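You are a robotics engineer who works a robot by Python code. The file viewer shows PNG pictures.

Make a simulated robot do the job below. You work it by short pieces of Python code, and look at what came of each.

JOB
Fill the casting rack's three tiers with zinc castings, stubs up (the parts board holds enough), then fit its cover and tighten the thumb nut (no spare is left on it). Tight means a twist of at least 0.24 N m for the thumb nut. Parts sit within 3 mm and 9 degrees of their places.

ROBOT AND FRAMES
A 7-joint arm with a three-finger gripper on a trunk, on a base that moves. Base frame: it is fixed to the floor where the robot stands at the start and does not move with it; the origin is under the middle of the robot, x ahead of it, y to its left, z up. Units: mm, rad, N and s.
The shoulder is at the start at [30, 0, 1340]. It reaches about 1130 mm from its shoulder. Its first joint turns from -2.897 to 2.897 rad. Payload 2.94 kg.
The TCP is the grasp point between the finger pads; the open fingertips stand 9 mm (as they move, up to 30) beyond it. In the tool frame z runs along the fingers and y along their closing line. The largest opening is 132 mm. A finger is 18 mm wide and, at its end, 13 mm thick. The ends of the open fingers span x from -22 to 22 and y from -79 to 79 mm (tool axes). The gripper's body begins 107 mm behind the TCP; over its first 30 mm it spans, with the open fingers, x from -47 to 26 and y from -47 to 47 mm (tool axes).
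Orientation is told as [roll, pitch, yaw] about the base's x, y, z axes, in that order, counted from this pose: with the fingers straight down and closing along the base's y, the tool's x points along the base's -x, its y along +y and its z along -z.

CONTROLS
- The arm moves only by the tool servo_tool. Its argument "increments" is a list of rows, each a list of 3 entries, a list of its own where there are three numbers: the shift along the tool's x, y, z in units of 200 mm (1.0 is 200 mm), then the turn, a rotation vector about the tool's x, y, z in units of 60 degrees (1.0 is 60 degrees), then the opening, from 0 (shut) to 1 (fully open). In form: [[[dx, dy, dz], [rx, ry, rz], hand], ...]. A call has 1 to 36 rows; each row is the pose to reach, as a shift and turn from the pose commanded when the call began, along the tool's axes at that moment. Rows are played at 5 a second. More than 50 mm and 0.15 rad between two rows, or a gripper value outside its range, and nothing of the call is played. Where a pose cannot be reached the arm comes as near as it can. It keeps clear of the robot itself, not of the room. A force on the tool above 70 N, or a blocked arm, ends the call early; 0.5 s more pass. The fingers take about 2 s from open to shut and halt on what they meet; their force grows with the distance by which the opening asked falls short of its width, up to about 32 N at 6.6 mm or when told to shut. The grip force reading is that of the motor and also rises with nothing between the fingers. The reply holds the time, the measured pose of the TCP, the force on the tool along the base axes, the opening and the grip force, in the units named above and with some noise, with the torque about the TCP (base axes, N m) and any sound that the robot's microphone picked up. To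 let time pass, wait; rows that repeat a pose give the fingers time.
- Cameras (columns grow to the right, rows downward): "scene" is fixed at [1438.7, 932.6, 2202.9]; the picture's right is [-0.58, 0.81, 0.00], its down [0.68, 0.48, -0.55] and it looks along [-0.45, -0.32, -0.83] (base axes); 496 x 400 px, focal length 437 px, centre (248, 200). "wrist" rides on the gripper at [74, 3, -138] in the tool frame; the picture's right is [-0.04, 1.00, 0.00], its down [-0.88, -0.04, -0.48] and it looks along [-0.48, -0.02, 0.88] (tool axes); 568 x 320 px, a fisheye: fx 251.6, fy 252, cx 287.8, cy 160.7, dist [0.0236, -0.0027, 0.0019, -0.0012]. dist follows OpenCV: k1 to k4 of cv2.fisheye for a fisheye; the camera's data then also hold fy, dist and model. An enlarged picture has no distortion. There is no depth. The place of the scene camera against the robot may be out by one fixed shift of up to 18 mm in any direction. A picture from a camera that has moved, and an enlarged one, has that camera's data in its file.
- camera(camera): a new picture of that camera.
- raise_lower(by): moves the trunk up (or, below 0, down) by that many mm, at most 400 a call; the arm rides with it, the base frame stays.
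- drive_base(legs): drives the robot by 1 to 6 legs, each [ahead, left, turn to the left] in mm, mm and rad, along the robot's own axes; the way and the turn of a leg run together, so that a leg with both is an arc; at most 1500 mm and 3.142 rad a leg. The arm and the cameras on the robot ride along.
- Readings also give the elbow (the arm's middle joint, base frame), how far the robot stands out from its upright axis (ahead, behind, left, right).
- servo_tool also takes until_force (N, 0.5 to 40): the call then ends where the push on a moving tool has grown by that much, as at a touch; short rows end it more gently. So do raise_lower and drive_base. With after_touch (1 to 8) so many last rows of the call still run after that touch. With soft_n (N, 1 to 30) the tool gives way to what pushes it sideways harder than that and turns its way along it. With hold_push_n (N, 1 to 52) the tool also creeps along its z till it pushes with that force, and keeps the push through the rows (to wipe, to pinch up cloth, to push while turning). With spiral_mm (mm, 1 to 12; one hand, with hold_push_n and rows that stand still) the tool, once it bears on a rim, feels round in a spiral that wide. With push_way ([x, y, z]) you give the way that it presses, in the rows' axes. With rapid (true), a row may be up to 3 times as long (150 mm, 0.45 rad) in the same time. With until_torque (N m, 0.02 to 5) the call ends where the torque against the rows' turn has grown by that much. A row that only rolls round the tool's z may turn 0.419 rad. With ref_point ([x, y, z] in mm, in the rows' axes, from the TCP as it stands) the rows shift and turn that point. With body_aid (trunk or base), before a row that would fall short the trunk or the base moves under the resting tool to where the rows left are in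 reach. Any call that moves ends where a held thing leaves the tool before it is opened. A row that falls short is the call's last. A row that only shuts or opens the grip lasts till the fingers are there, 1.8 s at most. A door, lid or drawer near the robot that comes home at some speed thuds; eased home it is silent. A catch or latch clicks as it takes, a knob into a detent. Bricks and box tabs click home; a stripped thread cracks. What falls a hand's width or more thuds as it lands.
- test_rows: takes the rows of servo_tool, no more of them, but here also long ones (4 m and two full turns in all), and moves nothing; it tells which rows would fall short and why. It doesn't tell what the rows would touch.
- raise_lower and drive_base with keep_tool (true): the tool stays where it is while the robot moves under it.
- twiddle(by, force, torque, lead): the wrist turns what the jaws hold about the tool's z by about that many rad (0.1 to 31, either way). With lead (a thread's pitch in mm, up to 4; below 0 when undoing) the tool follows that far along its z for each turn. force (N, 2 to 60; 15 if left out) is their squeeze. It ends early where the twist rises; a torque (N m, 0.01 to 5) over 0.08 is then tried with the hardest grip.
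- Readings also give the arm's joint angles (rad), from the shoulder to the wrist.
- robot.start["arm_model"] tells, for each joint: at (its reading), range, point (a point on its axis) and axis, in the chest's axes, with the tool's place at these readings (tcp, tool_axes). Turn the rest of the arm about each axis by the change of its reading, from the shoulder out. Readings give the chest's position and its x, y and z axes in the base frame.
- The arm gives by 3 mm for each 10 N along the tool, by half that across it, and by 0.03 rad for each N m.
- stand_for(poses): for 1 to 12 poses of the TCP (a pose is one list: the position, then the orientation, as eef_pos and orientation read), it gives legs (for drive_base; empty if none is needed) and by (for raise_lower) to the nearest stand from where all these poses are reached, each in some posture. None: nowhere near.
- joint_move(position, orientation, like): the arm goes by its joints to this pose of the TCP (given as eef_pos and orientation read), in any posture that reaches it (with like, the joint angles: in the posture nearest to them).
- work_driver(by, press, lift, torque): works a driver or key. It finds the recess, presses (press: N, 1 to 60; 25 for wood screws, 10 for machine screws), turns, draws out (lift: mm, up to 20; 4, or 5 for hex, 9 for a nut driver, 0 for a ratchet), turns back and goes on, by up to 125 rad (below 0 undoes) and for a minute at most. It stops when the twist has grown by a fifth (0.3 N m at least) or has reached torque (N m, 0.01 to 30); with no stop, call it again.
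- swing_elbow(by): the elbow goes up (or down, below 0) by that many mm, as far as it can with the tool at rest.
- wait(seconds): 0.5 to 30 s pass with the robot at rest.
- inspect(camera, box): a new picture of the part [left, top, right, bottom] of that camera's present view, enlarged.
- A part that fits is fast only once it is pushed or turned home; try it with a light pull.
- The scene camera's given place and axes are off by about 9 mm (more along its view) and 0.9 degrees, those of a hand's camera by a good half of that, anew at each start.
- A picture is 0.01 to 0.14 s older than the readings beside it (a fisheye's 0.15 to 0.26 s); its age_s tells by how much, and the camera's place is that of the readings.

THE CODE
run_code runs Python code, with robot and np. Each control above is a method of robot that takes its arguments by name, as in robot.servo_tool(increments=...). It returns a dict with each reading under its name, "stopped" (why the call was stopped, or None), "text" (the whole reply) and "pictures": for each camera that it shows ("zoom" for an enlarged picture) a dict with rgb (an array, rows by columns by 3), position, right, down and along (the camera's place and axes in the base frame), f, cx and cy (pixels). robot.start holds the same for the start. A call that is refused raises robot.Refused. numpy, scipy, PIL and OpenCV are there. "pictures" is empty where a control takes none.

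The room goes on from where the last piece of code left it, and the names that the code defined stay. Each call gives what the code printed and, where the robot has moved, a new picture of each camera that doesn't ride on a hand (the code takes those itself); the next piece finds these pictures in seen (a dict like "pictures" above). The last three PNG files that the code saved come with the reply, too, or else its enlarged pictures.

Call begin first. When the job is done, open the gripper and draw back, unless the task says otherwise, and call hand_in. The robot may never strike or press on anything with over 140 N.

Request:
begin()

```text
The code runs in /workdir/runs/start0.
clock: 0.0
eef_pos: [144.9, 496.5, 1111.6]
orientation: [-0.002, 0.003, 0.001]
force: [-0.1, -0.6, -0.1]
wrist_torque: [-0.01, -0.05, 0.01]
grip_width: 131.8
gripper_force: 0.1
joint angles: [-1.346, 0.162, 0.628, 1.714, 0.0, 0.635, 1.344]
elbow: [80.0, 216.2, 1690.4]
trunk travel left (down, up): [-404.0, 136.0]
robot x, y, heading: [-0.1, -4.0, -0.004]
stands out: [270.0, 270.0, 585.0, 270.0]
chest position: [1.1, 5.6, 1338.6]
chest axes: [[1.0, 0.0, -0.0014], [0.0, 1.0, -0.0047], [0.0014, 0.0047, 1.0]]
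at 0 s; pictures: scene
```

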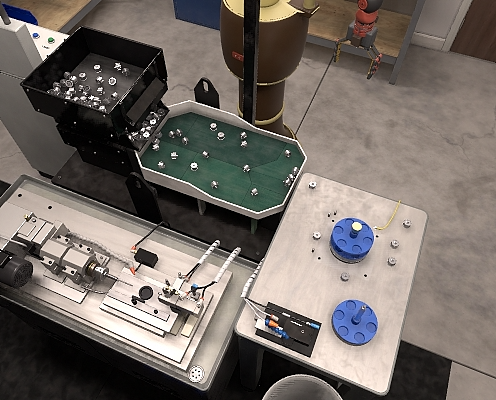

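```python
import json
print({k:v for k,v in robot.start.items() if k not in('pictures',)})
p=robot.start['pictures']['scene']
print({k:v for k,v in p.items() if k!='rgb'})
from PIL import Image
r=robot.inspect(camera='scene',box=[290,170,430,290])
print(r['text'])
Image.fromarray(r['pictures']['zoom']['rgb']).save('a.png')
r=robot.inspect(camera='scene',box=[280,270,420,390])
Image.fromarray(r['pictures']['zoom']['rgb']).save('b.png')
r=robot.inspect(camera='scene',box=[130,90,320,230])
Image.fromarray(r['pictures']['zoom']['rgb']).save('c.png')
print({k:v for k,v in r['pictures']['zoom'].items() if k!='rgb'}, r['pictures']['zoom']['rgb'].shape)
```

```text
{'stopped': None, 'text': 'clock: 0.0\neef_pos: [144.9, 496.5, 1111.6]\norientation: [-0.002, 0.003, 0.001]\nforce: [-0.1, -0.6, -0.1]\nwrist_torque: [-0.01, -0.05, 0.01]\ngrip_width: 131.8\ngripper_force: 0.1\njoint angles: [-1.346, 0.162, 0.628, 1.714, 0.0, 0.635, 1.344]\nelbow: [80.0, 216.2, 1690.4]\ntrunk travel left (down, up): [-404.0, 136.0]\nrobot x, y, heading: [-0.1, -4.0, -0.004]\nstands out: [270.0, 270.0, 585.0, 270.0]\nchest position: [1.1, 5.6, 1338.6]\nchest axes: [[1.0, 0.0, -0.0014], [0.0, 1.0, -0.0047], [0.0014, 0.0047, 1.0]]', 'clock': 0.0, 'eef_pos': [144.9, 496.5, 1111.6], 'orientation': [-0.002, 0.003, 0.001], 'force': [-0.1, -0.6, -0.1], 'wrist_torque': [-0.01, -0.05, 0.01], 'grip_width': 131.8, 'gripper_force': 0.1, 'joint angles': [-1.346, 0.162, 0.628, 1.714, 0.0, 0.635, 1.344], 'elbow': [80.0, 216.2, 1690.4], 'trunk travel left (down, up)': [-404.0, 136.0], 'robot x, y, heading': [-0.1, -4.0, -0.004], 'stands out': [270.0, 270.0, 585.0, 270.0], 'chest position': [1.1, 5.6, 1338.6], 'chest axes': [[1.0, 0.0, -0.0014], [0.0, 1.0, -0.0047], [0.0014, 0.0047, 1.0]], 'arm_model': {'at': [-1.34478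, 0.16214, 0.62762, 1.71339, 0.00052, 0.63495, 1.34425], 'range': [[-2.86234, 2.86234], [-1.46608, 2.05949], [-0.45379, 1.65806], [0.03491, 2.56563], [-2.86234, 2.86234], [-2.00713, 2.00713], [-3.00197, 3.00197]], 'point': [[28.4, -5.4, -176.9], [28.1, -6.3, 1.1], [35.9, 27.9, 221.9], [77.9, 210.6, 350.8], [103.1, 320.2, 270.0], [140.9, 484.3, 45.4], [141.0, 484.9, -24.6]], 'axis': [[0.0014, 0.0047, -1.0], [-0.9746, 0.2241, -0.0003], [-0.9746, 0.2241, -0.0003], [-0.9746, 0.2241, -0.0003], [0.1347, 0.5846, -0.8001], [-0.9745, 0.2245, 0.0], [0.0019, 0.0082, -1.0]], 'slides': [False, False, False, False, False, False, False], 'tcp': [141.4, 486.5, -222.6], 'tool_axes': [[-1.0, -0.0001, -0.0019], [-0.0001, 1.0, 0.0082], [0.0019, 0.0082, -1.0]]}}
{'position': array([1438.7,  932.6, 2202.9]), 'right': array([-0.5795,  0.815 ,  0.    ]), 'down': array([ 0.6801,  0.4837, -0.5509]), 'along': array([-0.449 , -0.3193, -0.8346]), 'f': 437.0, 'cx': 248.0, 'cy': 200.0, 'age_s': 0.116}
3.33 times; it has an f, cx and cy of its own
{'position': array([1438.7,  932.6, 2202.9]), 'right': array([-0.5795,  0.815 ,  0.    ]), 'down': array([ 0.6801,  0.4837, -0.5509]), 'along': array([-0.449 , -0.3193, -0.8346]), 'f': 1140.8, 'cx': 308.0, 'cy': 304.4, 'age_s': 0.116} (400, 496, 3)
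at 0 s; pictures: a.png, b.png, c.png
```

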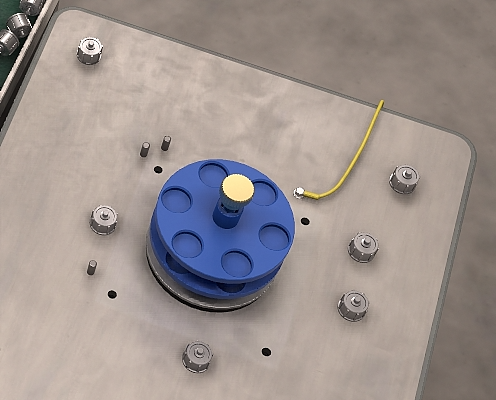

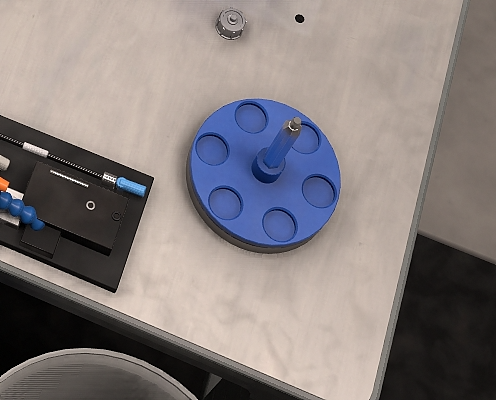

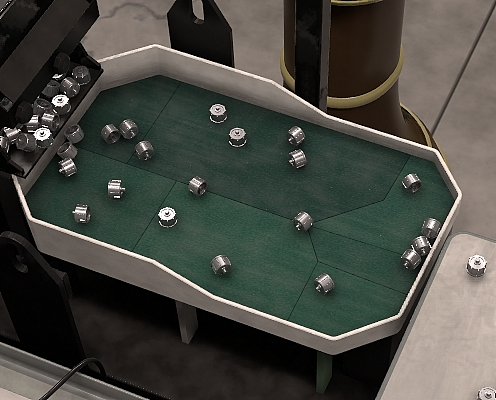

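```python
def sv(p,name,scale=1):
    im=Image.fromarray(p['rgb'] if isinstance(p,dict) else p)
    if scale!=1: im=im.resize((int(im.width*scale),int(im.height*scale)),Image.BICUBIC)
    im.save(name)
r=robot.inspect(camera='scene',box=[315,205,390,270])
sv(r['pictures']['zoom'],'a.png',2)
r=robot.inspect(camera='scene',box=[320,290,395,355])
sv(r['pictures']['zoom'],'b.png',2)
r=robot.camera(camera='wrist')
print(r['text'])
print({k:v for k,v in r['pictures']['wrist'].items() if k!='rgb'})
sv(r['pictures']['wrist'],'c.png',2)
```

```text
taken
{'position': array([  72.2,  500.7, 1248.4]), 'right': array([ 0.0434,  0.9991, -0.0022]), 'down': array([ 0.8792, -0.0371,  0.4749]), 'along': array([ 0.4743, -0.0225, -0.88  ]), 'f': 251.6, 'cx': 287.8, 'cy': 160.7, 'fy': 252.0, 'dist': array([ 0.0236, -0.0027,  0.0019, -0.0012]), 'model': 'fisheye', 'age_s': 0.209}
at 0 s; pictures: a.png, b.png, c.png
```

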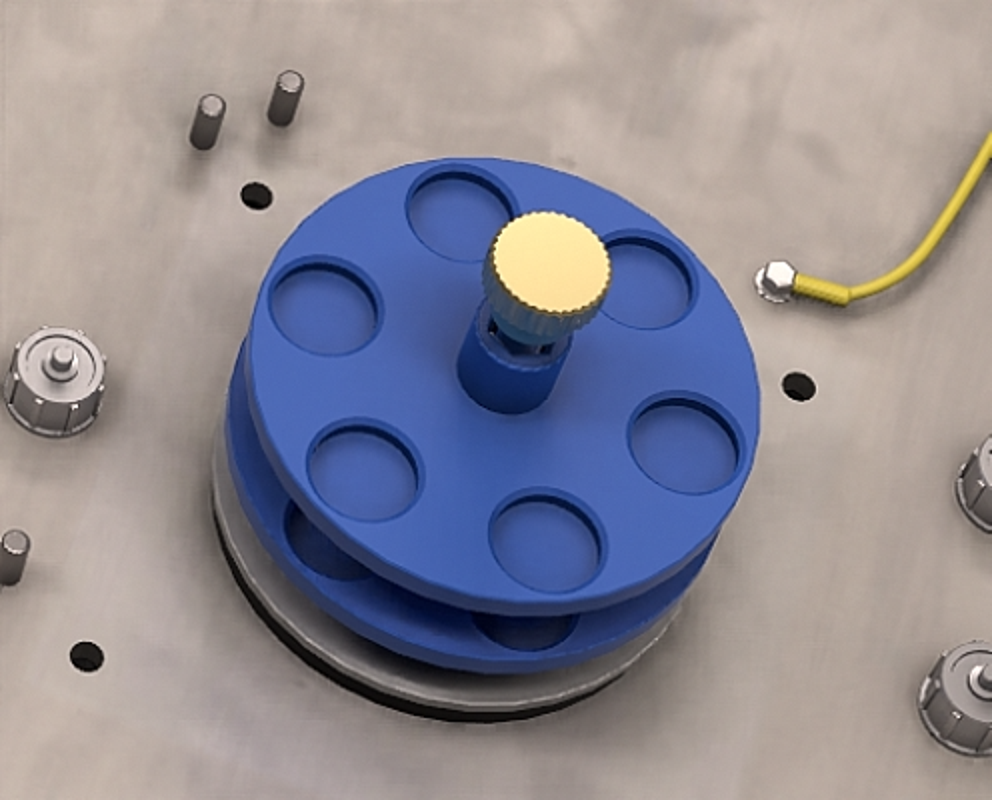

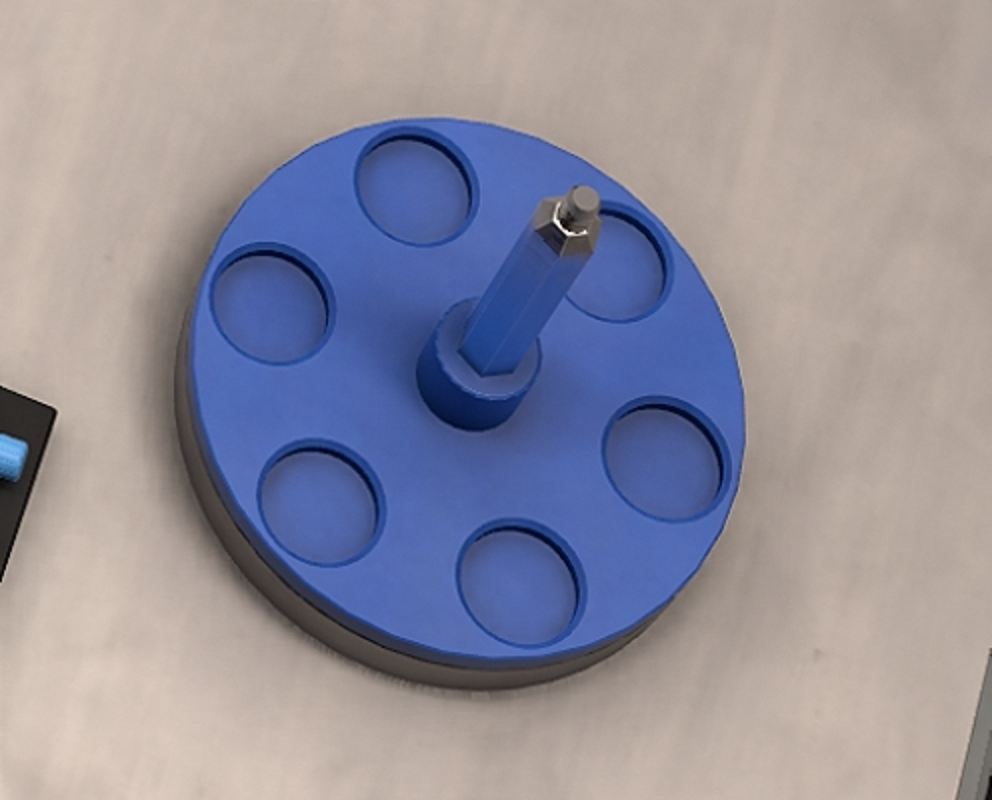

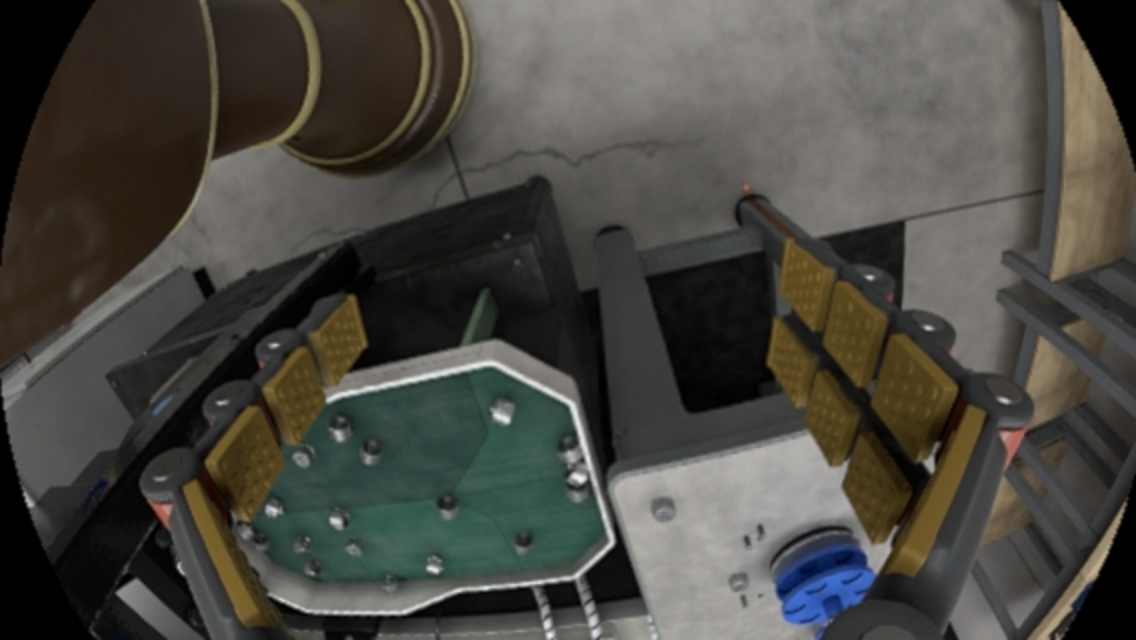

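```python
import cv2, time
from scipy.spatial.transform import Rotation as Rot
np.set_printoptions(precision=2,suppress=True,linewidth=160)
R0=np.diag([-1.,1,-1])
def Rof(o): return Rot.from_euler('xyz',o).as_matrix()@R0
def oof(R): return Rot.from_matrix(R@R0).as_euler('xyz')
def ray(p,u,v):
    if p.get('model')=='fisheye':
        x=(u-p['cx'])/p['f']; y=(v-p['cy'])/p['fy']
        td=np.hypot(x,y); k=p['dist']; t=td
        for _ in range(20):
            t=td/(1+k[0]*t**2+k[1]*t**4+k[2]*t**6+k[3]*t**8)
        s=np.sin(t)/td if td>1e-9 else 1
        d=np.array([x*s,y*s,np.cos(t)])
    else:
        d=np.array([(u-p['cx'])/p['f'],(v-p['cy'])/p['f'],1.])
    w=d[0]*np.array(p['right'])+d[1]*np.array(p['down'])+d[2]*np.array(p['along'])
    return np.array(p['position'],float),w/np.linalg.norm(w)
def proj(p,X):
    X=np.atleast_2d(X)-np.array(p['position'])
    c=np.stack([X@np.array(p['right']),X@np.array(p['down']),X@np.array(p['along'])],1)
    if p.get('model')=='fisheye':
        r=np.hypot(c[:,0],c[:,1]); t=np.arctan2(r,c[:,2]); k=p['dist']
        td=t*(1+k[0]*t**2+k[1]*t**4+k[2]*t**6+k[3]*t**8)
        s=td/np.maximum(r,1e-9)
        return np.stack([p['cx']+p['f']*c[:,0]*s,p['cy']+p['fy']*c[:,1]*s],1)
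    return np.stack([p['cx']+p['f']*c[:,0]/c[:,2],p['cy']+p['f']*c[:,1]/c[:,2]],1)
def onz(p,u,v,z):
    o,d=ray(p,u,v); return o+d*(z-o[2])/d[2]
def tri(rays):
    A=np.zeros((3,3));b=np.zeros(3)
    for o,d in rays:
        M=np.eye(3)-np.outer(d,d);A+=M;b+=M@o
    X=np.linalg.solve(A,b)
    return X,[np.linalg.norm(np.cross(X-o,d)) for o,d in rays]
S0=robot.start['pictures']['scene']; W0=r['pictures']['wrist']
for s,w in [((313,185),(332,254.5)),((317,236),(369,290.5)),((288,154),(251,205.5)),((254,192),(262,271)),((215,185),(217,282)),((246,168),(223.5,252.5))]:
    print(tri([ray(S0,*s),ray(W0,*w)]))
```

```text
(array([525.2 , 581.66, 868.86]), [np.float64(0.15960256732360734), np.float64(0.1596025673237573)])
(array([703.93, 703.41, 868.  ]), [np.float64(0.5045779591505136), np.float64(0.50457795915063)])
(array([413.88, 404.11, 815.5 ]), [np.float64(0.35523148662561976), np.float64(0.3552314866256)])
(array([649.97, 401.44, 817.23]), [np.float64(1.4333986355152335), np.float64(1.4333986355151214)])
(array([711.13, 257.69, 818.3 ]), [np.float64(0.23184296568112692), np.float64(0.23184296568102677)])
(array([572.62, 307.58, 816.13]), [np.float64(0.7603090859012361), np.float64(0.7603090859013767)])
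at 0 s; pictures: none, as the robot has not moved
```

```python
for n,(u,v),z in [('c1',(313,185),868),('c2',(317,236),868),('c3',(345,277),868),('c4',(407,223),868),('c5',(394,244),868),('c6',(392,261),868),('stack',(352,240),915),('rack',(355,323),875),
 ('tabA',(305,171),850),('tabB',(428,212),850),('tabC',(388,396),850),('tabD',(233,330),850),
 ('g1',(189,102),850),('g2',(297,141),850),('g3',(307,158),850),('g4',(285,208),850),('g5',(257,218),850),('g6',(142,171),850),('g7',(137,152),850),('g8',(168,106),850),('post',(249,122),850)]:
    print(n,onz(S0,u,v,z))
r=robot.inspect(camera='scene',box=[135,110,225,182]); sv(r['pictures']['zoom'],'a.png',2)
r=robot.inspect(camera='scene',box=[215,130,305,202]); sv(r['pictures']['zoom'],'b.png',2)
sv(S0,'c.png',2.5)
```

```text
c1 [524.63 581.27 868.  ]
c2 [703.77 703.89 868.  ]
c3 [782.77 856.42 868.  ]
c4 [474.07 936.76 868.  ]
c5 [577.63 935.14 868.  ]
c6 [640.51 957.17 868.  ]
stack [675.21 814.63 915.  ]
rack [902.7 954.6 875. ]
tabA [472.87 517.1  850.  ]
tabB [373.51 979.86 850.  ]
tabC [1026.43 1131.15  850.  ]
tabD [1131.41  657.03  850.  ]
g1 [443.08 -90.66 850.  ]
g2 [360.61 410.78 850.  ]
g3 [413.01 489.94 850.  ]
g4 [660.91 545.89 850.  ]
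g5 [755.5  486.64 850.  ]
g6 [839.31   1.74 850.  ]
g7 [780.67 -80.11 850.  ]
g8 [ 514.46 -149.09  850.  ]
post [388.17 190.67 850.  ]
at 0 s; pictures: a.png, b.png, c.png
```

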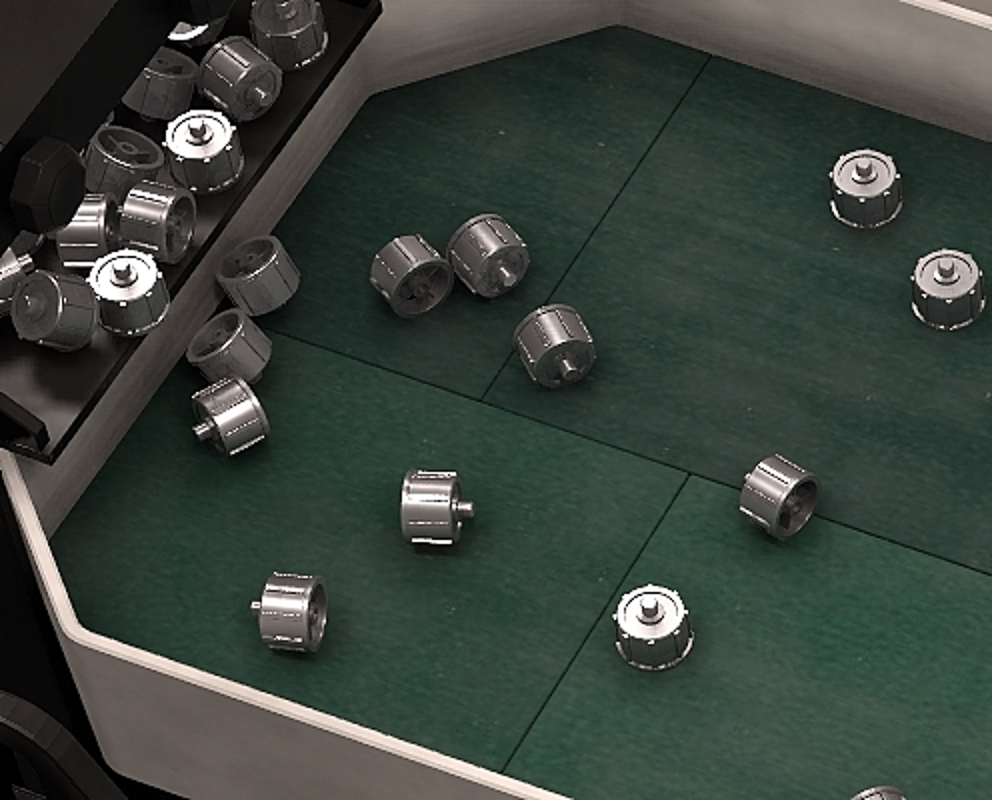

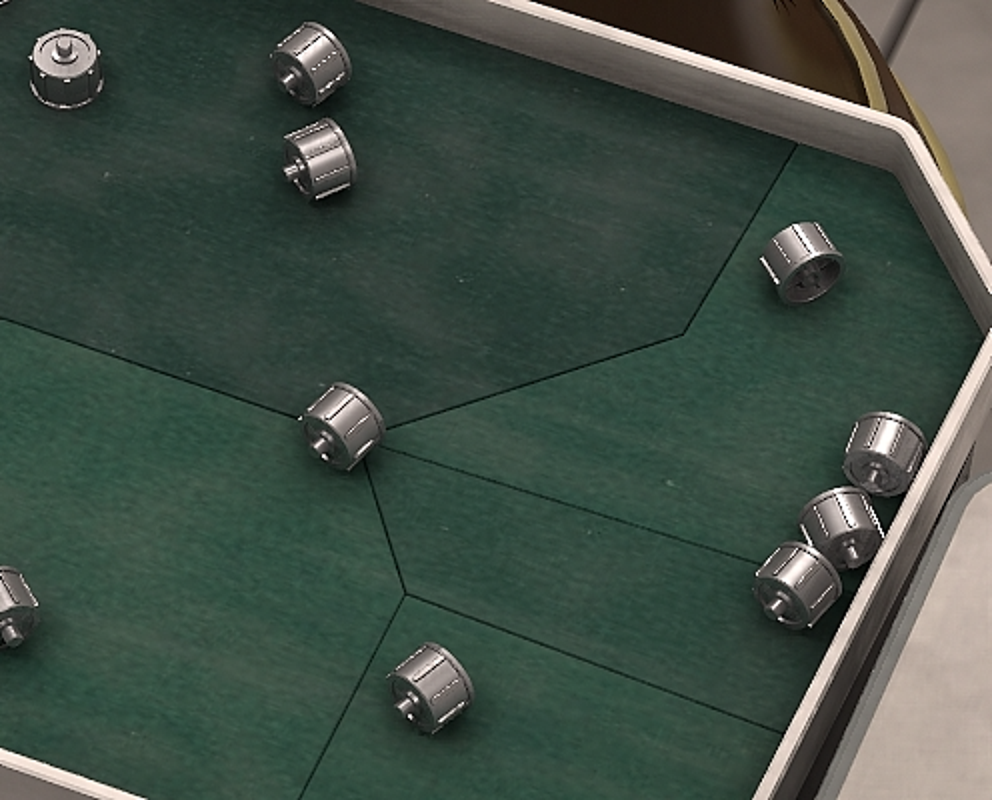

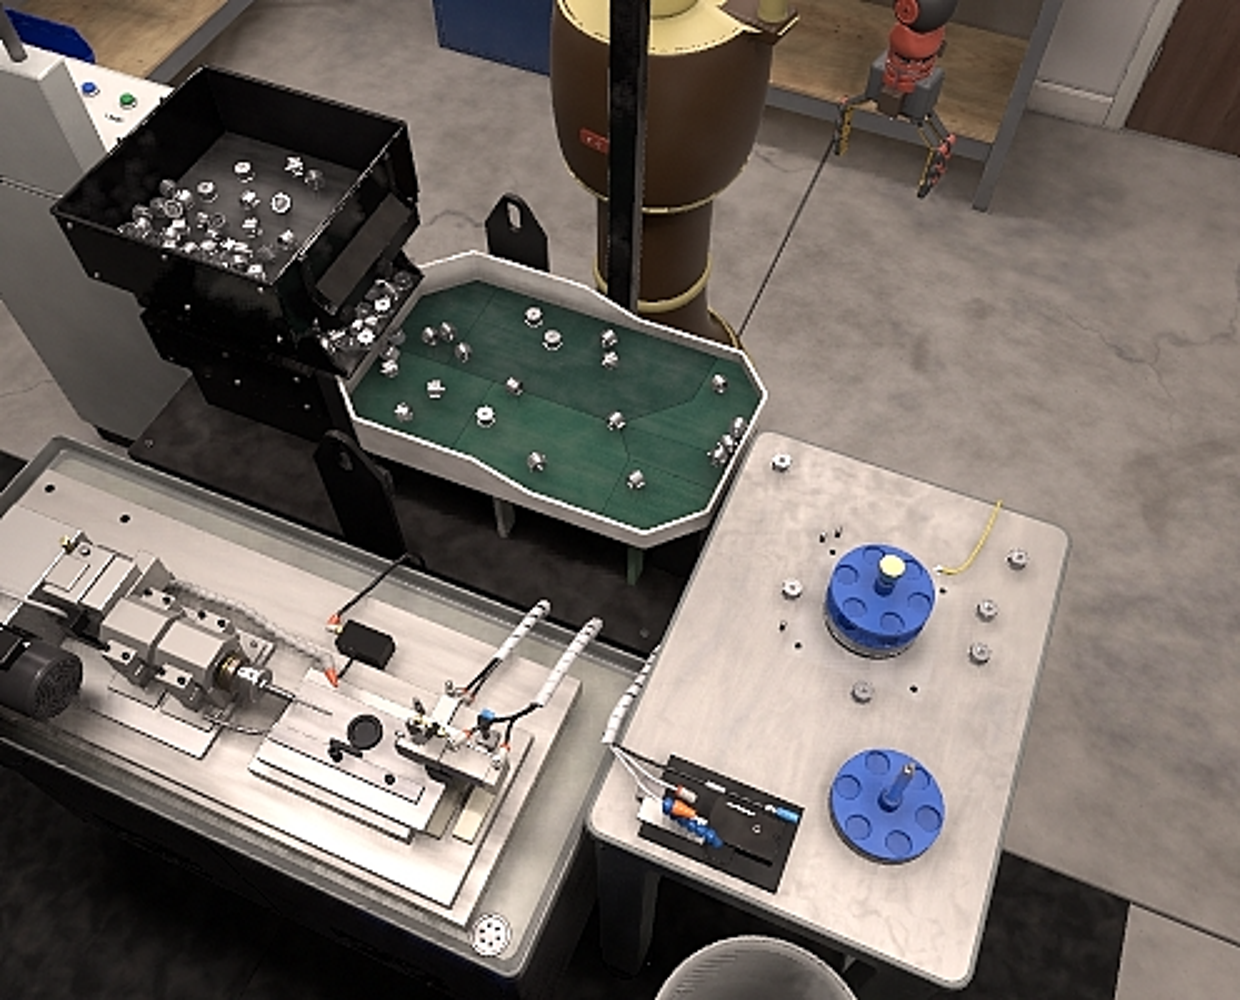

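```python
import datetime
r=robot.inspect(camera='scene',box=[170,0,340,137]); sv(r['pictures']['zoom'],'a.png',2)
r=robot.inspect(camera='wrist',box=[60,60,330,260]); sv(r['pictures']['zoom'],'b.png',2); print(r['text'], r['pictures']['zoom']['rgb'].shape,{k:v for k,v in r['pictures']['zoom'].items() if k!='rgb'})
ZW=r['pictures']['zoom']
```

```text
1.49 times; it has an f, cx and cy of its own (568, 568, 3) {'position': array([  72.2,  500.7, 1248.4]), 'right': array([ 0.04,  1.  , -0.  ]), 'down': array([ 0.88, -0.04,  0.47]), 'along': array([ 0.47, -0.02, -0.88]), 'f': 375.6, 'cx': 501.0, 'cy': 285.6, 'age_s': 0.209}
at 0 s; pictures: a.png, b.png
```

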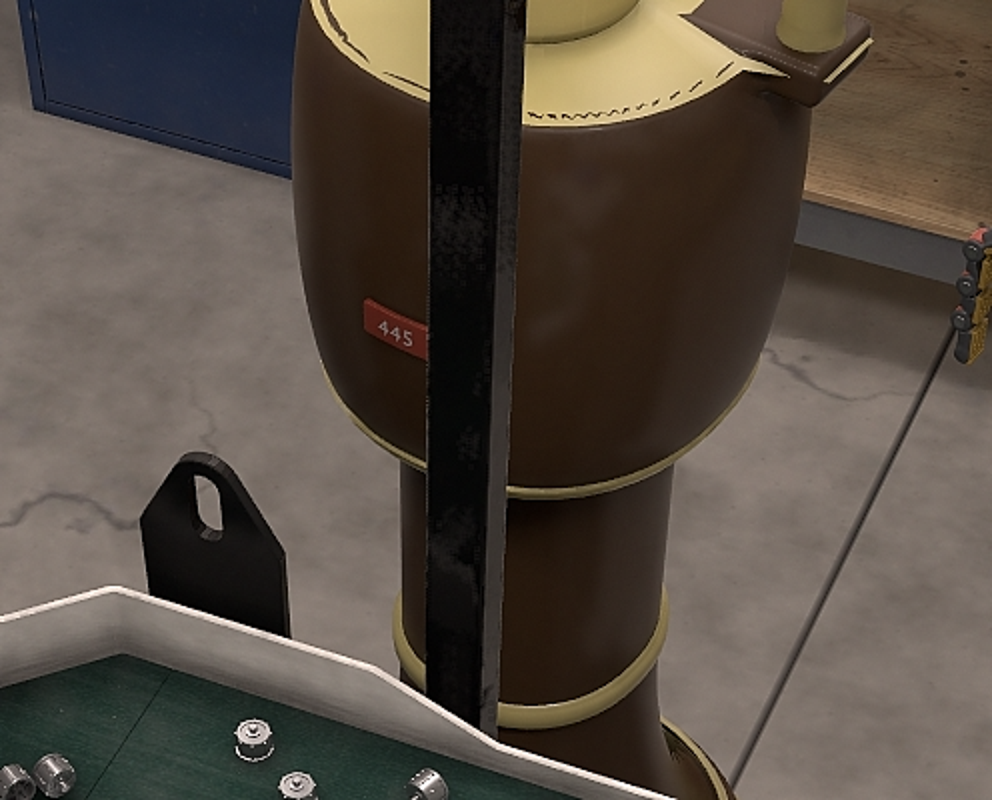

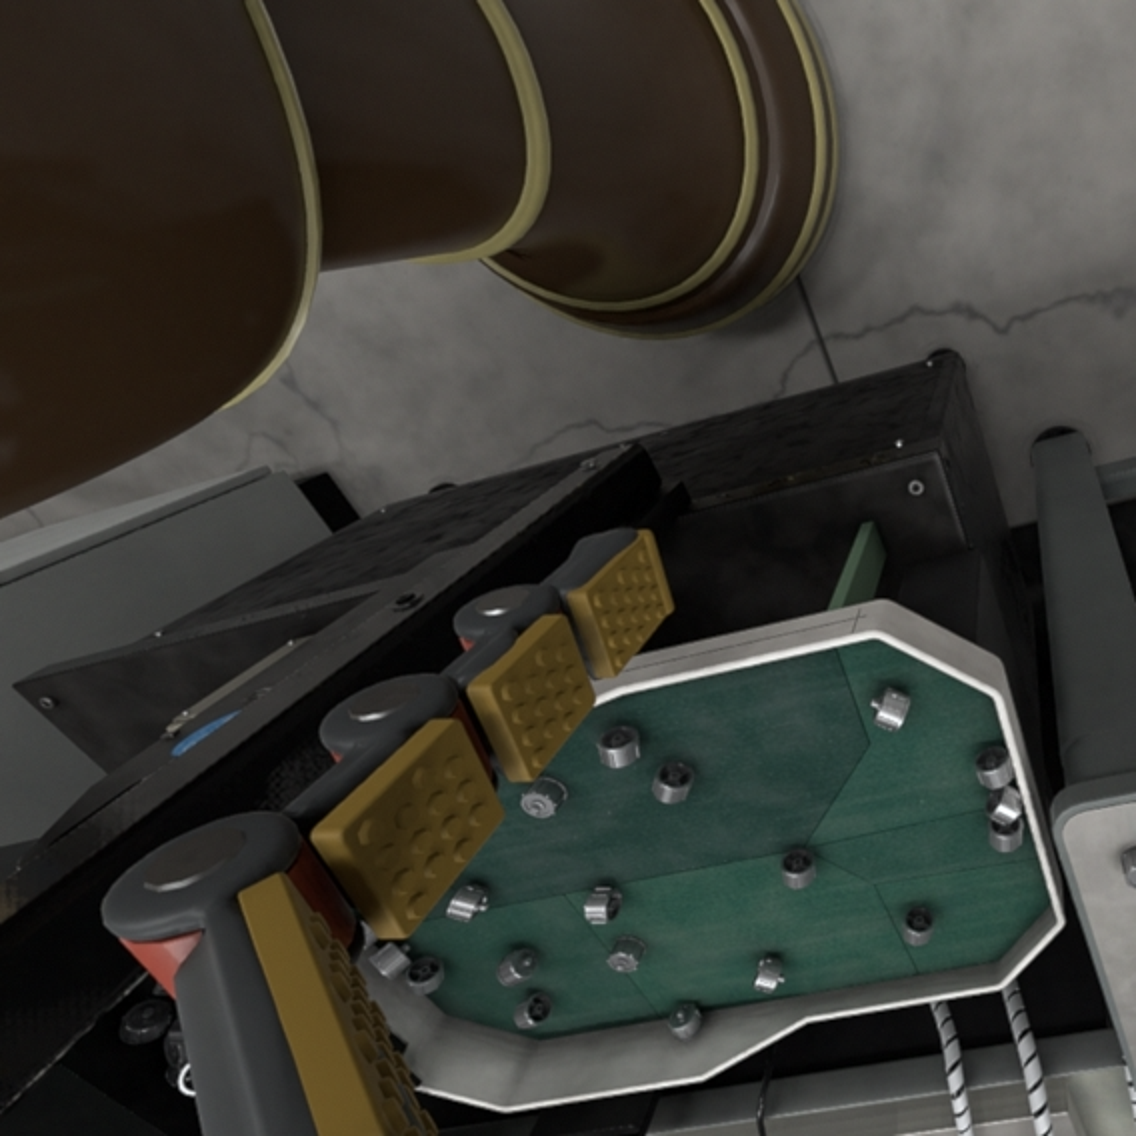

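```python
ZS=None
def plane_xy(p,u,v):
    o,d=ray(p,u,v); return o[:2],d[:2]/np.linalg.norm(d[:2])
def inter(a,b):
    t=np.linalg.solve(np.stack([a[1],-b[1]],1),b[0]-a[0]); return a[0]+t[0]*a[1]
for s in [(243,60),(258,60)]:
    for w in [(100/2,775/2),(100/2,890/2)]:
        print(inter(plane_xy(S0,*s),plane_xy(ZW,*w)))
class St: pass
G=St(); G.hand=1.0; G.r=robot.start
def upd(r):
    G.r=r
    if r.get('stopped'): print('STOPPED:',r['stopped'])
    return r
def P(): return np.array(G.r['eef_pos'],float)
def RR(): return Rof(G.r['orientation'])
def brief(r=None):
    r=r or G.r
    print('t',r['clock'],'p',r['eef_pos'],'o',r['orientation'],'F',r['force'],'T',r['wrist_torque'],'w',r['grip_width'],'gf',r['gripper_force'],'q',r['joint angles'])
def mkrow(p0,Rc,p,R,h):
    d=Rc.T@(np.array(p)-p0)/200
    rv=Rot.from_matrix(Rc.T@R).as_rotvec()/(np.pi/3)
    return [[float(x) for x in d],[float(x) for x in rv],float(h)]
def path(p0,Ra,p1,Rb,step=40,rot=0.12,nmin=1):
    rv=Rot.from_matrix(Ra.T@Rb).as_rotvec()
    n=int(max(nmin,np.ceil(np.linalg.norm(p1-p0)/step),np.ceil(np.linalg.norm(rv)/rot)))
    return [(p0+(p1-p0)*i/n,Ra@Rot.from_rotvec(rv*i/n).as_matrix()) for i in range(1,n+1)]
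def test(p,R,step=60):
    p0=P();Rc=RR()
    pts=path(p0,Rc,np.array(p,float),R,step=step,rot=0.2)
    return robot.test_rows(increments=[mkrow(p0,Rc,a,b,G.hand) for a,b in pts[:36]])
Rl=Rof([0,-1.4,-0.7])
t=test([330,560,1300],Rl); print(t)
```

```text
[291.25  92.17]
[320.77 113.8 ]
[262.93 144.98]
[289.36 162.68]
{'stopped': None, 'text': "would fall short: row 3, 4, 5, 6, 7, 8 (row 3: the arm would meet the robot's body; short by 13.0 mm and 0.07 rad; the last pose is in reach with the trunk moved by -50.0 mm; with body_aid the robot looks for a place from which the rows are in reach)", 'would fall short': "row 3, 4, 5, 6, 7, 8 (row 3: the arm would meet the robot's body; short by 13.0 mm and 0.07 rad; the last pose is in reach with the trunk moved by -50.0 mm; with body_aid the robot looks for a place from which the rows are in reach)", 'pictures': {}}
at 0 s; pictures: scene
```

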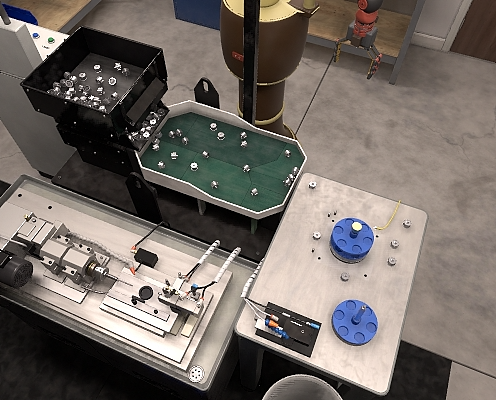

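```python
for p,o in [([330,750,1300],[0,-1.4,-0.3]),([400,700,1300],[0,-1.4,0]),([300,700,1300],[0,-1.3,-0.7]),([350,700,1350],[0,-1.5,-0.2])]:
    t=test(p,Rof(o)); print(p,o,t['text'])
```

```text
[330, 750, 1300] [0, -1.4, -0.3] would fall short: row 3, 4, 5, 6, 7, 8 (row 3: the arm would meet the robot's body; short by 40.0 mm and 0.157 rad; no clear posture reaches the last pose from here; it does with the base -71.0 mm ahead and 71.0 to the left; with body_aid the robot looks for a place from which the rows are in reach)
[400, 700, 1300] [0, -1.4, 0] would fall short: row 5, 6, 7, 8 (row 5: the arm would meet the robot's body; short by 42.0 mm and 0.157 rad; another posture of the arm reaches the last pose; with body_aid the robot looks for a place from which the rows are in reach)
[300, 700, 1300] [0, -1.3, -0.7] would fall short: row 3, 4, 5, 6, 7, 8 (row 3: the arm would meet the robot's body; short by 29.0 mm and 0.122 rad; no clear posture reaches the last pose from here; it does with the base -141.0 mm ahead and 141.0 to the left; with body_aid the robot looks for a place from which the rows are in reach)
[350, 700, 1350] [0, -1.5, -0.2] would fall short: row 3, 4, 5, 6, 7, 8 (row 3: the arm would meet the robot's body; short by 47.0 mm and 0.175 rad; no clear posture reaches the last pose from here; it does with the base -71.0 mm ahead and 71.0 to the left; it does with the tool turned by [0.105, 0.349, 0.367] rad about the base axes; with body_aid the robot looks for a place from which the rows are in reach)
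at 0 s; pictures: scene
```

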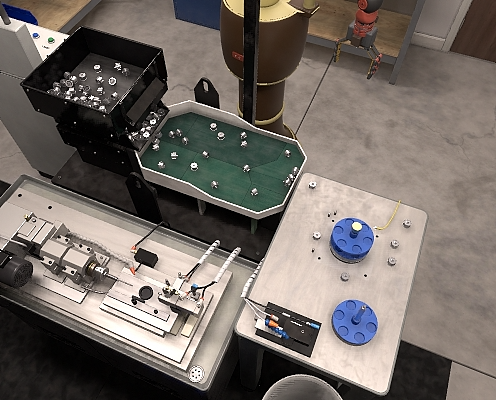

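```python
for n,(u,v) in [('shelf leg',(393,83)),('shelf2',(308,42)),('cab',(218,28))]:
    print(n,onz(S0,u,v,0))
for n,(u,v) in [('feeder foot',(270,92)),('table foot1',(306,119)),('table foot2',(376,104))]:
    print(n,onz(W0,u,v,0))
upd(robot.drive_base(legs=[[-70,0,0],[0,650,0]])); print(G.r['text'])
```

```text
shelf leg [-1201.07   360.7      0.  ]
shelf2 [-1246.23  -392.73     0.  ]
cab [ -975.05 -1084.38     0.  ]
feeder foot [350.09 396.4    0.  ]
table foot1 [502.19 574.48   0.  ]
table foot2 [425.45 948.75   0.  ]
clock: 5.4
eef_pos: [77.5, 1136.3, 1110.6]
orientation: [-0.002, 0.001, -0.004]
force: [0.0, 0.5, -0.7]
wrist_torque: [-0.05, 0.0, -0.01]
grip_width: 131.8
gripper_force: 0.0
joint angles: [-1.344, 0.159, 0.627, 1.716, 0.002, 0.637, 1.342]
elbow: [9.9, 852.3, 1688.1]
trunk travel left (down, up): [-404.0, 136.0]
robot x, y, heading: [-67.7, 640.8, -0.006]
stands out: [270.0, 276.0, 586.0, 270.0]
chest position: [-67.1, 645.6, 1338.4]
chest axes: [[1.0, -0.0033, -0.0014], [0.0033, 1.0, -0.0058], [0.0014, 0.0057, 1.0]]
at 5 s; pictures: scene
```

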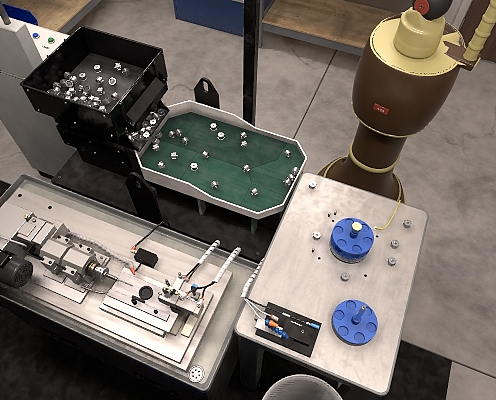

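```python
AM=robot.start['arm_model']
q_at=np.array(AM['at']); PT=np.array(AM['point']); AX=np.array(AM['axis']); AX/=np.linalg.norm(AX,axis=1)[:,None]; RNG=np.array(AM['range'])
TA=np.array(AM['tool_axes']).T
def fk(q,chest=None):
    if chest is None: chest=(np.array(G.r['chest position']),np.array(G.r['chest axes']).T)
    Rm=chest[1].copy(); t=chest[0].copy(); pts=[]
    for i in range(7):
        pts.append(Rm@PT[i]+t)
        Ri=Rot.from_rotvec(AX[i]*(q[i]-q_at[i])).as_matrix()
        t=t+Rm@(PT[i]-Ri@PT[i]); Rm=Rm@Ri
    return Rm@np.array(AM['tcp'])+t,Rm@TA,np.array(pts)
print(fk(G.r['joint angles']))
def run_pts(pts,hand=None,hold=0,**kw):
    if hand is not None: G.hand=hand
    pts=list(pts)+[pts[-1]]*hold
    while pts:
        ch=pts[:36]; pts=pts[36:]
        p0=P();Rc=RR()
        r=upd(robot.servo_tool(increments=[mkrow(p0,Rc,a,b,G.hand) for a,b in ch],**kw))
        if r.get('stopped'): break
    return r
def via(wps,step=40,rot=0.12):
    p0=P();Rc=RR();pts=[]
    for p,R in wps:
        p=np.array(p,float)
        if R is None: R=Rc
        pts+=path(p0,Rc,p,R,step,rot); p0,Rc=p,R
    return pts
def goto(p,R=None,hand=None,step=40,rot=0.12,hold=0,**kw):
    r=run_pts(via([(p,R)],step,rot),hand,hold,**kw)
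    e=np.linalg.norm(P()-np.array(p))
    if e>3 and not kw: print('OFF by',e, r['text'][:200])
    return r
def testw(wps):
    p0=P();Rc=RR()
    return robot.test_rows(increments=[mkrow(p0,Rc,a,b,G.hand) for a,b in via(wps,70,0.25)][:36])['text']
wps=[([280,1050,1150],Rof([0,0,0])),([470,820,1150],Rof([0,0,0]))]
print(testw(wps))
run_pts(via(wps)); print(G.r['text'])
def wcam(name=None,s=2):
    p=robot.camera(camera='wrist')['pictures']['wrist']
    if name: sv(p,name,s)
    return p
W1=wcam('a.png')
```

```text
(array([  75.5 , 1129.29, 1113.92]), array([[-1.,  0., -0.],
       [ 0.,  1.,  0.],
       [ 0.,  0., -1.]]), array([[ -38.97,  639.1 , 1161.49],
       [ -39.02,  639.21, 1339.5 ],
       [ -30.93,  673.97, 1560.2 ],
       [  11.89,  856.76, 1688.69],
       [  37.44,  965.89, 1607.35],
       [  75.66, 1128.8 , 1381.94],
       [  75.59, 1128.96, 1311.93]]))
every row is in reach
clock: 9.3
eef_pos: [471.2, 819.0, 1153.9]
orientation: [-0.001, 0.001, -0.004]
force: [-0.5, -0.2, -0.4]
wrist_torque: [0.0, 0.01, -0.01]
grip_width: 131.8
gripper_force: 0.1
joint angles: [-0.342, 0.18, 0.565, 1.641, 0.0, 0.754, 0.342]
elbow: [168.6, 711.9, 1695.0]
joints allow a turn about the tool's z of: [2.618, -3.316]
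trunk travel left (down, up): [-404.0, 136.0]
robot x, y, heading: [-67.6, 640.5, -0.006]
stands out: [603.0, 276.0, 276.0, 270.0]
chest position: [-63.2, 640.0, 1338.9]
chest axes: [[1.0, -0.0034, -0.0042], [0.0034, 1.0, -0.0022], [0.0042, 0.0022, 1.0]]
at 9 s; pictures: scene, a.png
```

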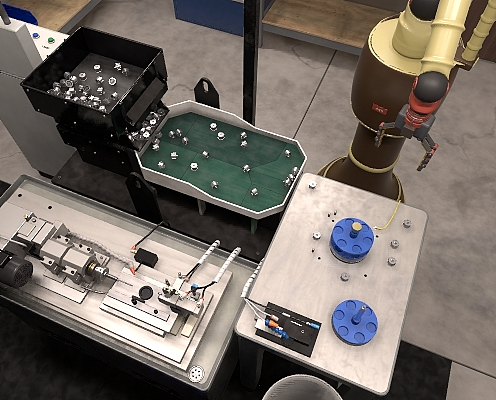

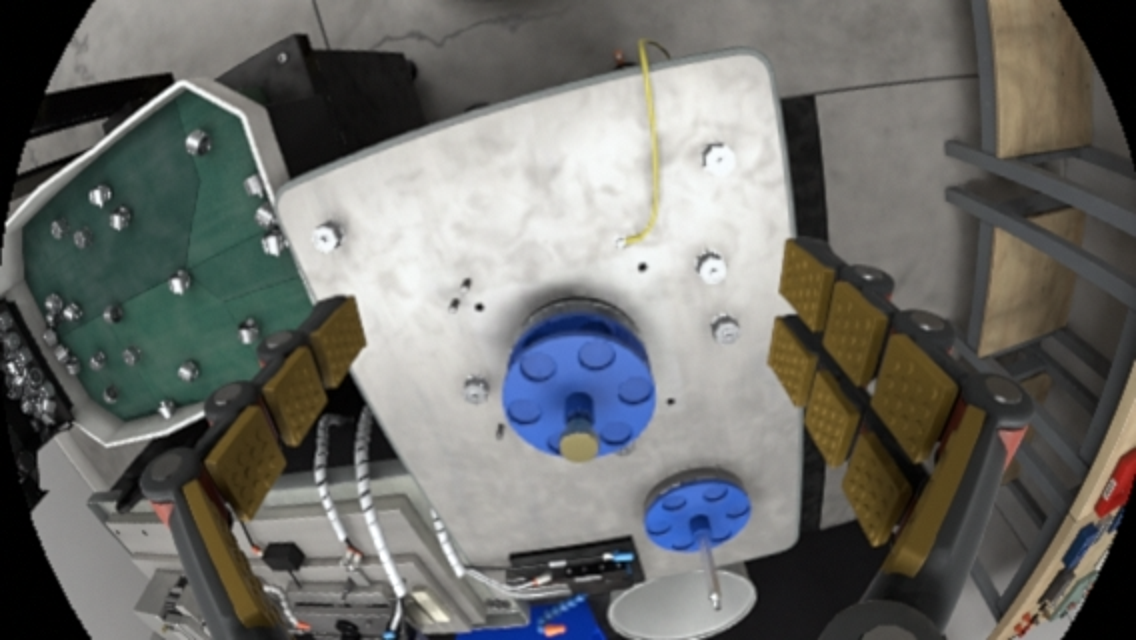

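```python
wps=[([680,720,1300],Rof([0,-1.5,-1.1]))]
t=testw(wps);print(t)
if t.startswith('every'):
    run_pts(via(wps)); brief()
    W2=wcam('a.png')
```

```text
every row is in reach
t 13.5 p [676.7, 719.5, 1297.4] o [0.012, -1.498, -1.106] F [0.3, -0.1, 0.2] T [-0.01, 0.02, 0.02] w 131.8 gf 0.2 q [-0.496, 0.49, 0.768, 1.042, -1.504, 1.531, 2.307]
at 14 s; pictures: scene, a.png
```

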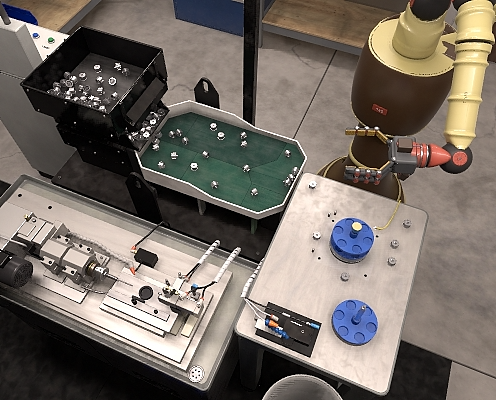

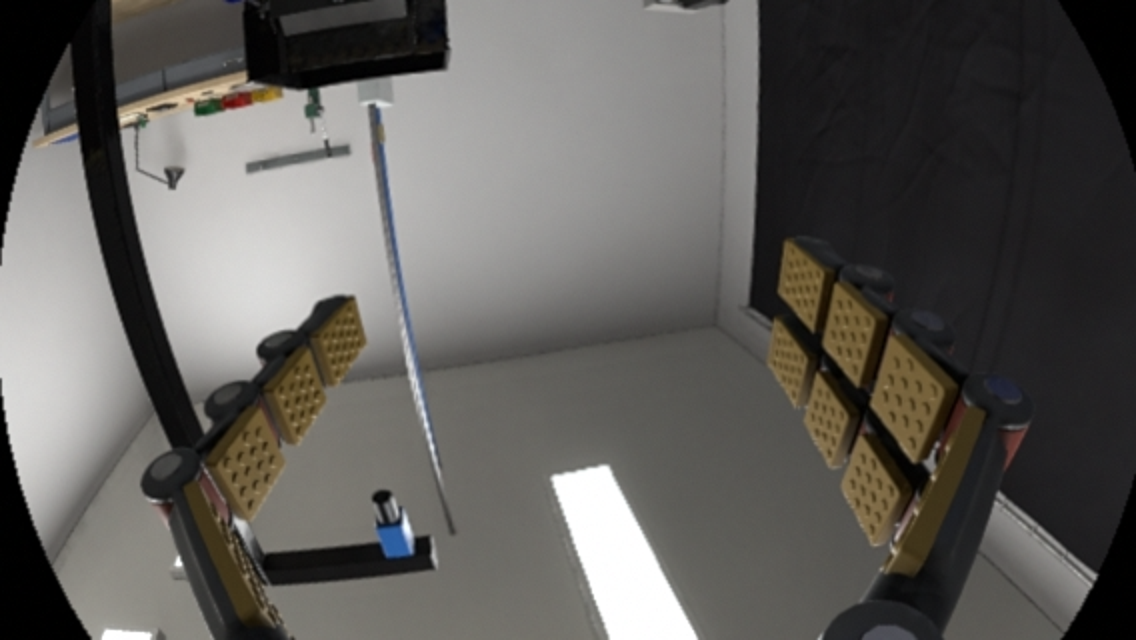

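```python
print(inter(plane_xy(S0,250,60),plane_xy(W2,100/2,150/2)), inter(plane_xy(S0,243,60),plane_xy(W2,120/2,150/2)),inter(plane_xy(S0,258,60),plane_xy(W2,80/2,150/2)))
for u,v in [(382,495),(400,555),(435,555),(270,570)]:
    o,d=ray(W2,u/2,v/2)
    n=np.array([-0.21,0.978,0]); t=(n@(np.array([300,135,0])-o))/(n@d); print(o+t*d)
wps=[([520,760,1150],Rof([0,0,0]))]
run_pts(via(wps)); brief()
```

```text
[284.82 121.68] [309.07 105.23] [265.27 146.55]
[ 572.42  193.49 1776.41]
[ 564.67  191.83 1924.77]
[ 625.24  204.84 1938.19]
[ 309.71  137.08 1930.34]
t 17.7 p [522.2, 759.1, 1147.7] o [0.001, -0.003, 0.002] F [0.6, 0.1, 0.3] T [0.02, 0.01, 0.01] w 131.8 gf 0.0 q [-0.213, 0.267, 0.515, 1.581, 0.0, 0.77, 0.209]
at 18 s; pictures: scene
```

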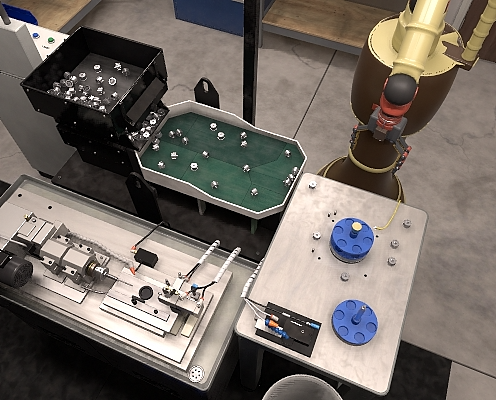

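```python
print(tri([ray(W1,305/2,35/2),ray(ZW,940/2,450/2)]))
print(tri([ray(W1,282/2,58/2),ray(ZW,916/2,487/2)]))
L=[]
for i in range(6):
    r=robot.wait(seconds=0.5); L.append(r['eef_pos']+[1000*x for x in r['orientation']]+r['force'])
print(np.array(L)); print(r['text'])
upd(robot.raise_lower(by=-130,keep_tool=True)); print(G.r['text'])
```

```text
(array([297.17, 434.79, 586.64]), [np.float64(3.4716379358997504), np.float64(3.4716379358997997)])
(array([323.83, 410.74, 614.79]), [np.float64(0.2362253186700602), np.float64(0.23622531867008092)])
[[ 522.2  759.  1147.9    1.    -3.     2.     0.     1.    -0.1]
 [ 522.1  759.  1147.9    1.    -3.     2.    -0.1   -0.3    0.6]
 [ 522.2  759.  1147.9    1.    -3.     2.     0.4    0.     0.2]
 [ 522.2  759.  1147.9    1.    -3.     2.     0.1   -0.1   -0.1]
 [ 522.2  759.  1147.9    1.    -3.     2.     0.    -0.6    0.1]
 [ 522.2  759.  1147.9    1.    -3.     2.    -0.2    0.1   -0.2]]
clock: 20.8
eef_pos: [522.2, 759.0, 1147.9]
orientation: [0.001, -0.003, 0.002]
force: [-0.2, 0.1, -0.2]
mean force: [-0.55, -0.34, -0.03]
wrist_torque: [-0.03, -0.01, 0.02]
grip_width: 131.8
gripper_force: 0.0
joint angles: [-0.213, 0.267, 0.515, 1.581, 0.0, 0.771, 0.209]
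elbow: [200.2, 689.2, 1686.3]
trunk travel left (down, up): [-404.0, 136.0]
robot x, y, heading: [-67.7, 640.5, -0.006]
stands out: [649.0, 276.0, 275.0, 270.0]
chest position: [-63.1, 641.1, 1339.1]
chest axes: [[1.0, -0.0033, -0.0048], [0.0033, 1.0, -0.0019], [0.0048, 0.0019, 1.0]]
clock: 23.7
eef_pos: [522.4, 758.8, 1148.2]
orientation: [0.001, -0.003, 0.002]
force: [0.4, 0.7, -0.8]
wrist_torque: [-0.02, -0.02, 0.0]
grip_width: 131.8
gripper_force: 0.1
joint angles: [-0.213, 0.145, 0.443, 1.524, 0.0, 1.021, 0.209]
elbow: [148.9, 676.3, 1598.7]
trunk travel left (down, up): [-274.0, 266.0]
robot x, y, heading: [-67.7, 640.5, -0.006]
stands out: [646.0, 276.0, 275.0, 270.0]
chest position: [-65.0, 639.9, 1213.3]
chest axes: [[1.0, -0.0033, -0.0045], [0.0033, 1.0, -0.0018], [0.0045, 0.0018, 1.0]]
at 24 s; pictures: scene
```

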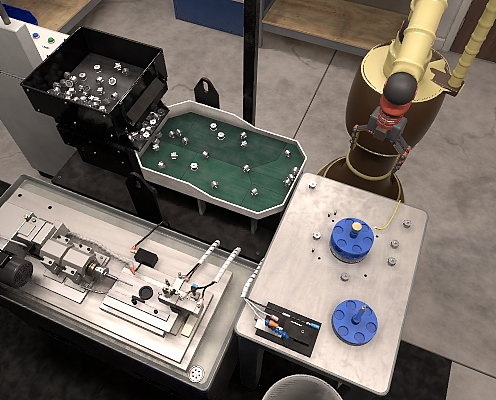

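```python
upd(robot.drive_base(legs=[[175,52,0]])); print(G.r['text'])
W3=wcam('a.png')
```

```text
clock: 25.8
eef_pos: [688.2, 808.2, 1150.7]
orientation: [0.001, -0.005, 0.002]
force: [-0.6, 0.2, 0.5]
wrist_torque: [0.0, 0.0, 0.02]
grip_width: 131.8
gripper_force: 0.1
joint angles: [-0.213, 0.141, 0.443, 1.529, 0.0, 1.021, 0.209]
elbow: [316.9, 728.9, 1599.2]
trunk travel left (down, up): [-278.0, 262.0]
robot x, y, heading: [103.0, 688.4, -0.002]
stands out: [643.0, 300.0, 275.0, 270.0]
chest position: [104.7, 690.2, 1212.3]
chest axes: [[1.0, -0.0033, -0.0034], [0.0033, 1.0, -0.0015], [0.0034, 0.0015, 1.0]]
at 26 s; pictures: scene, a.png
```

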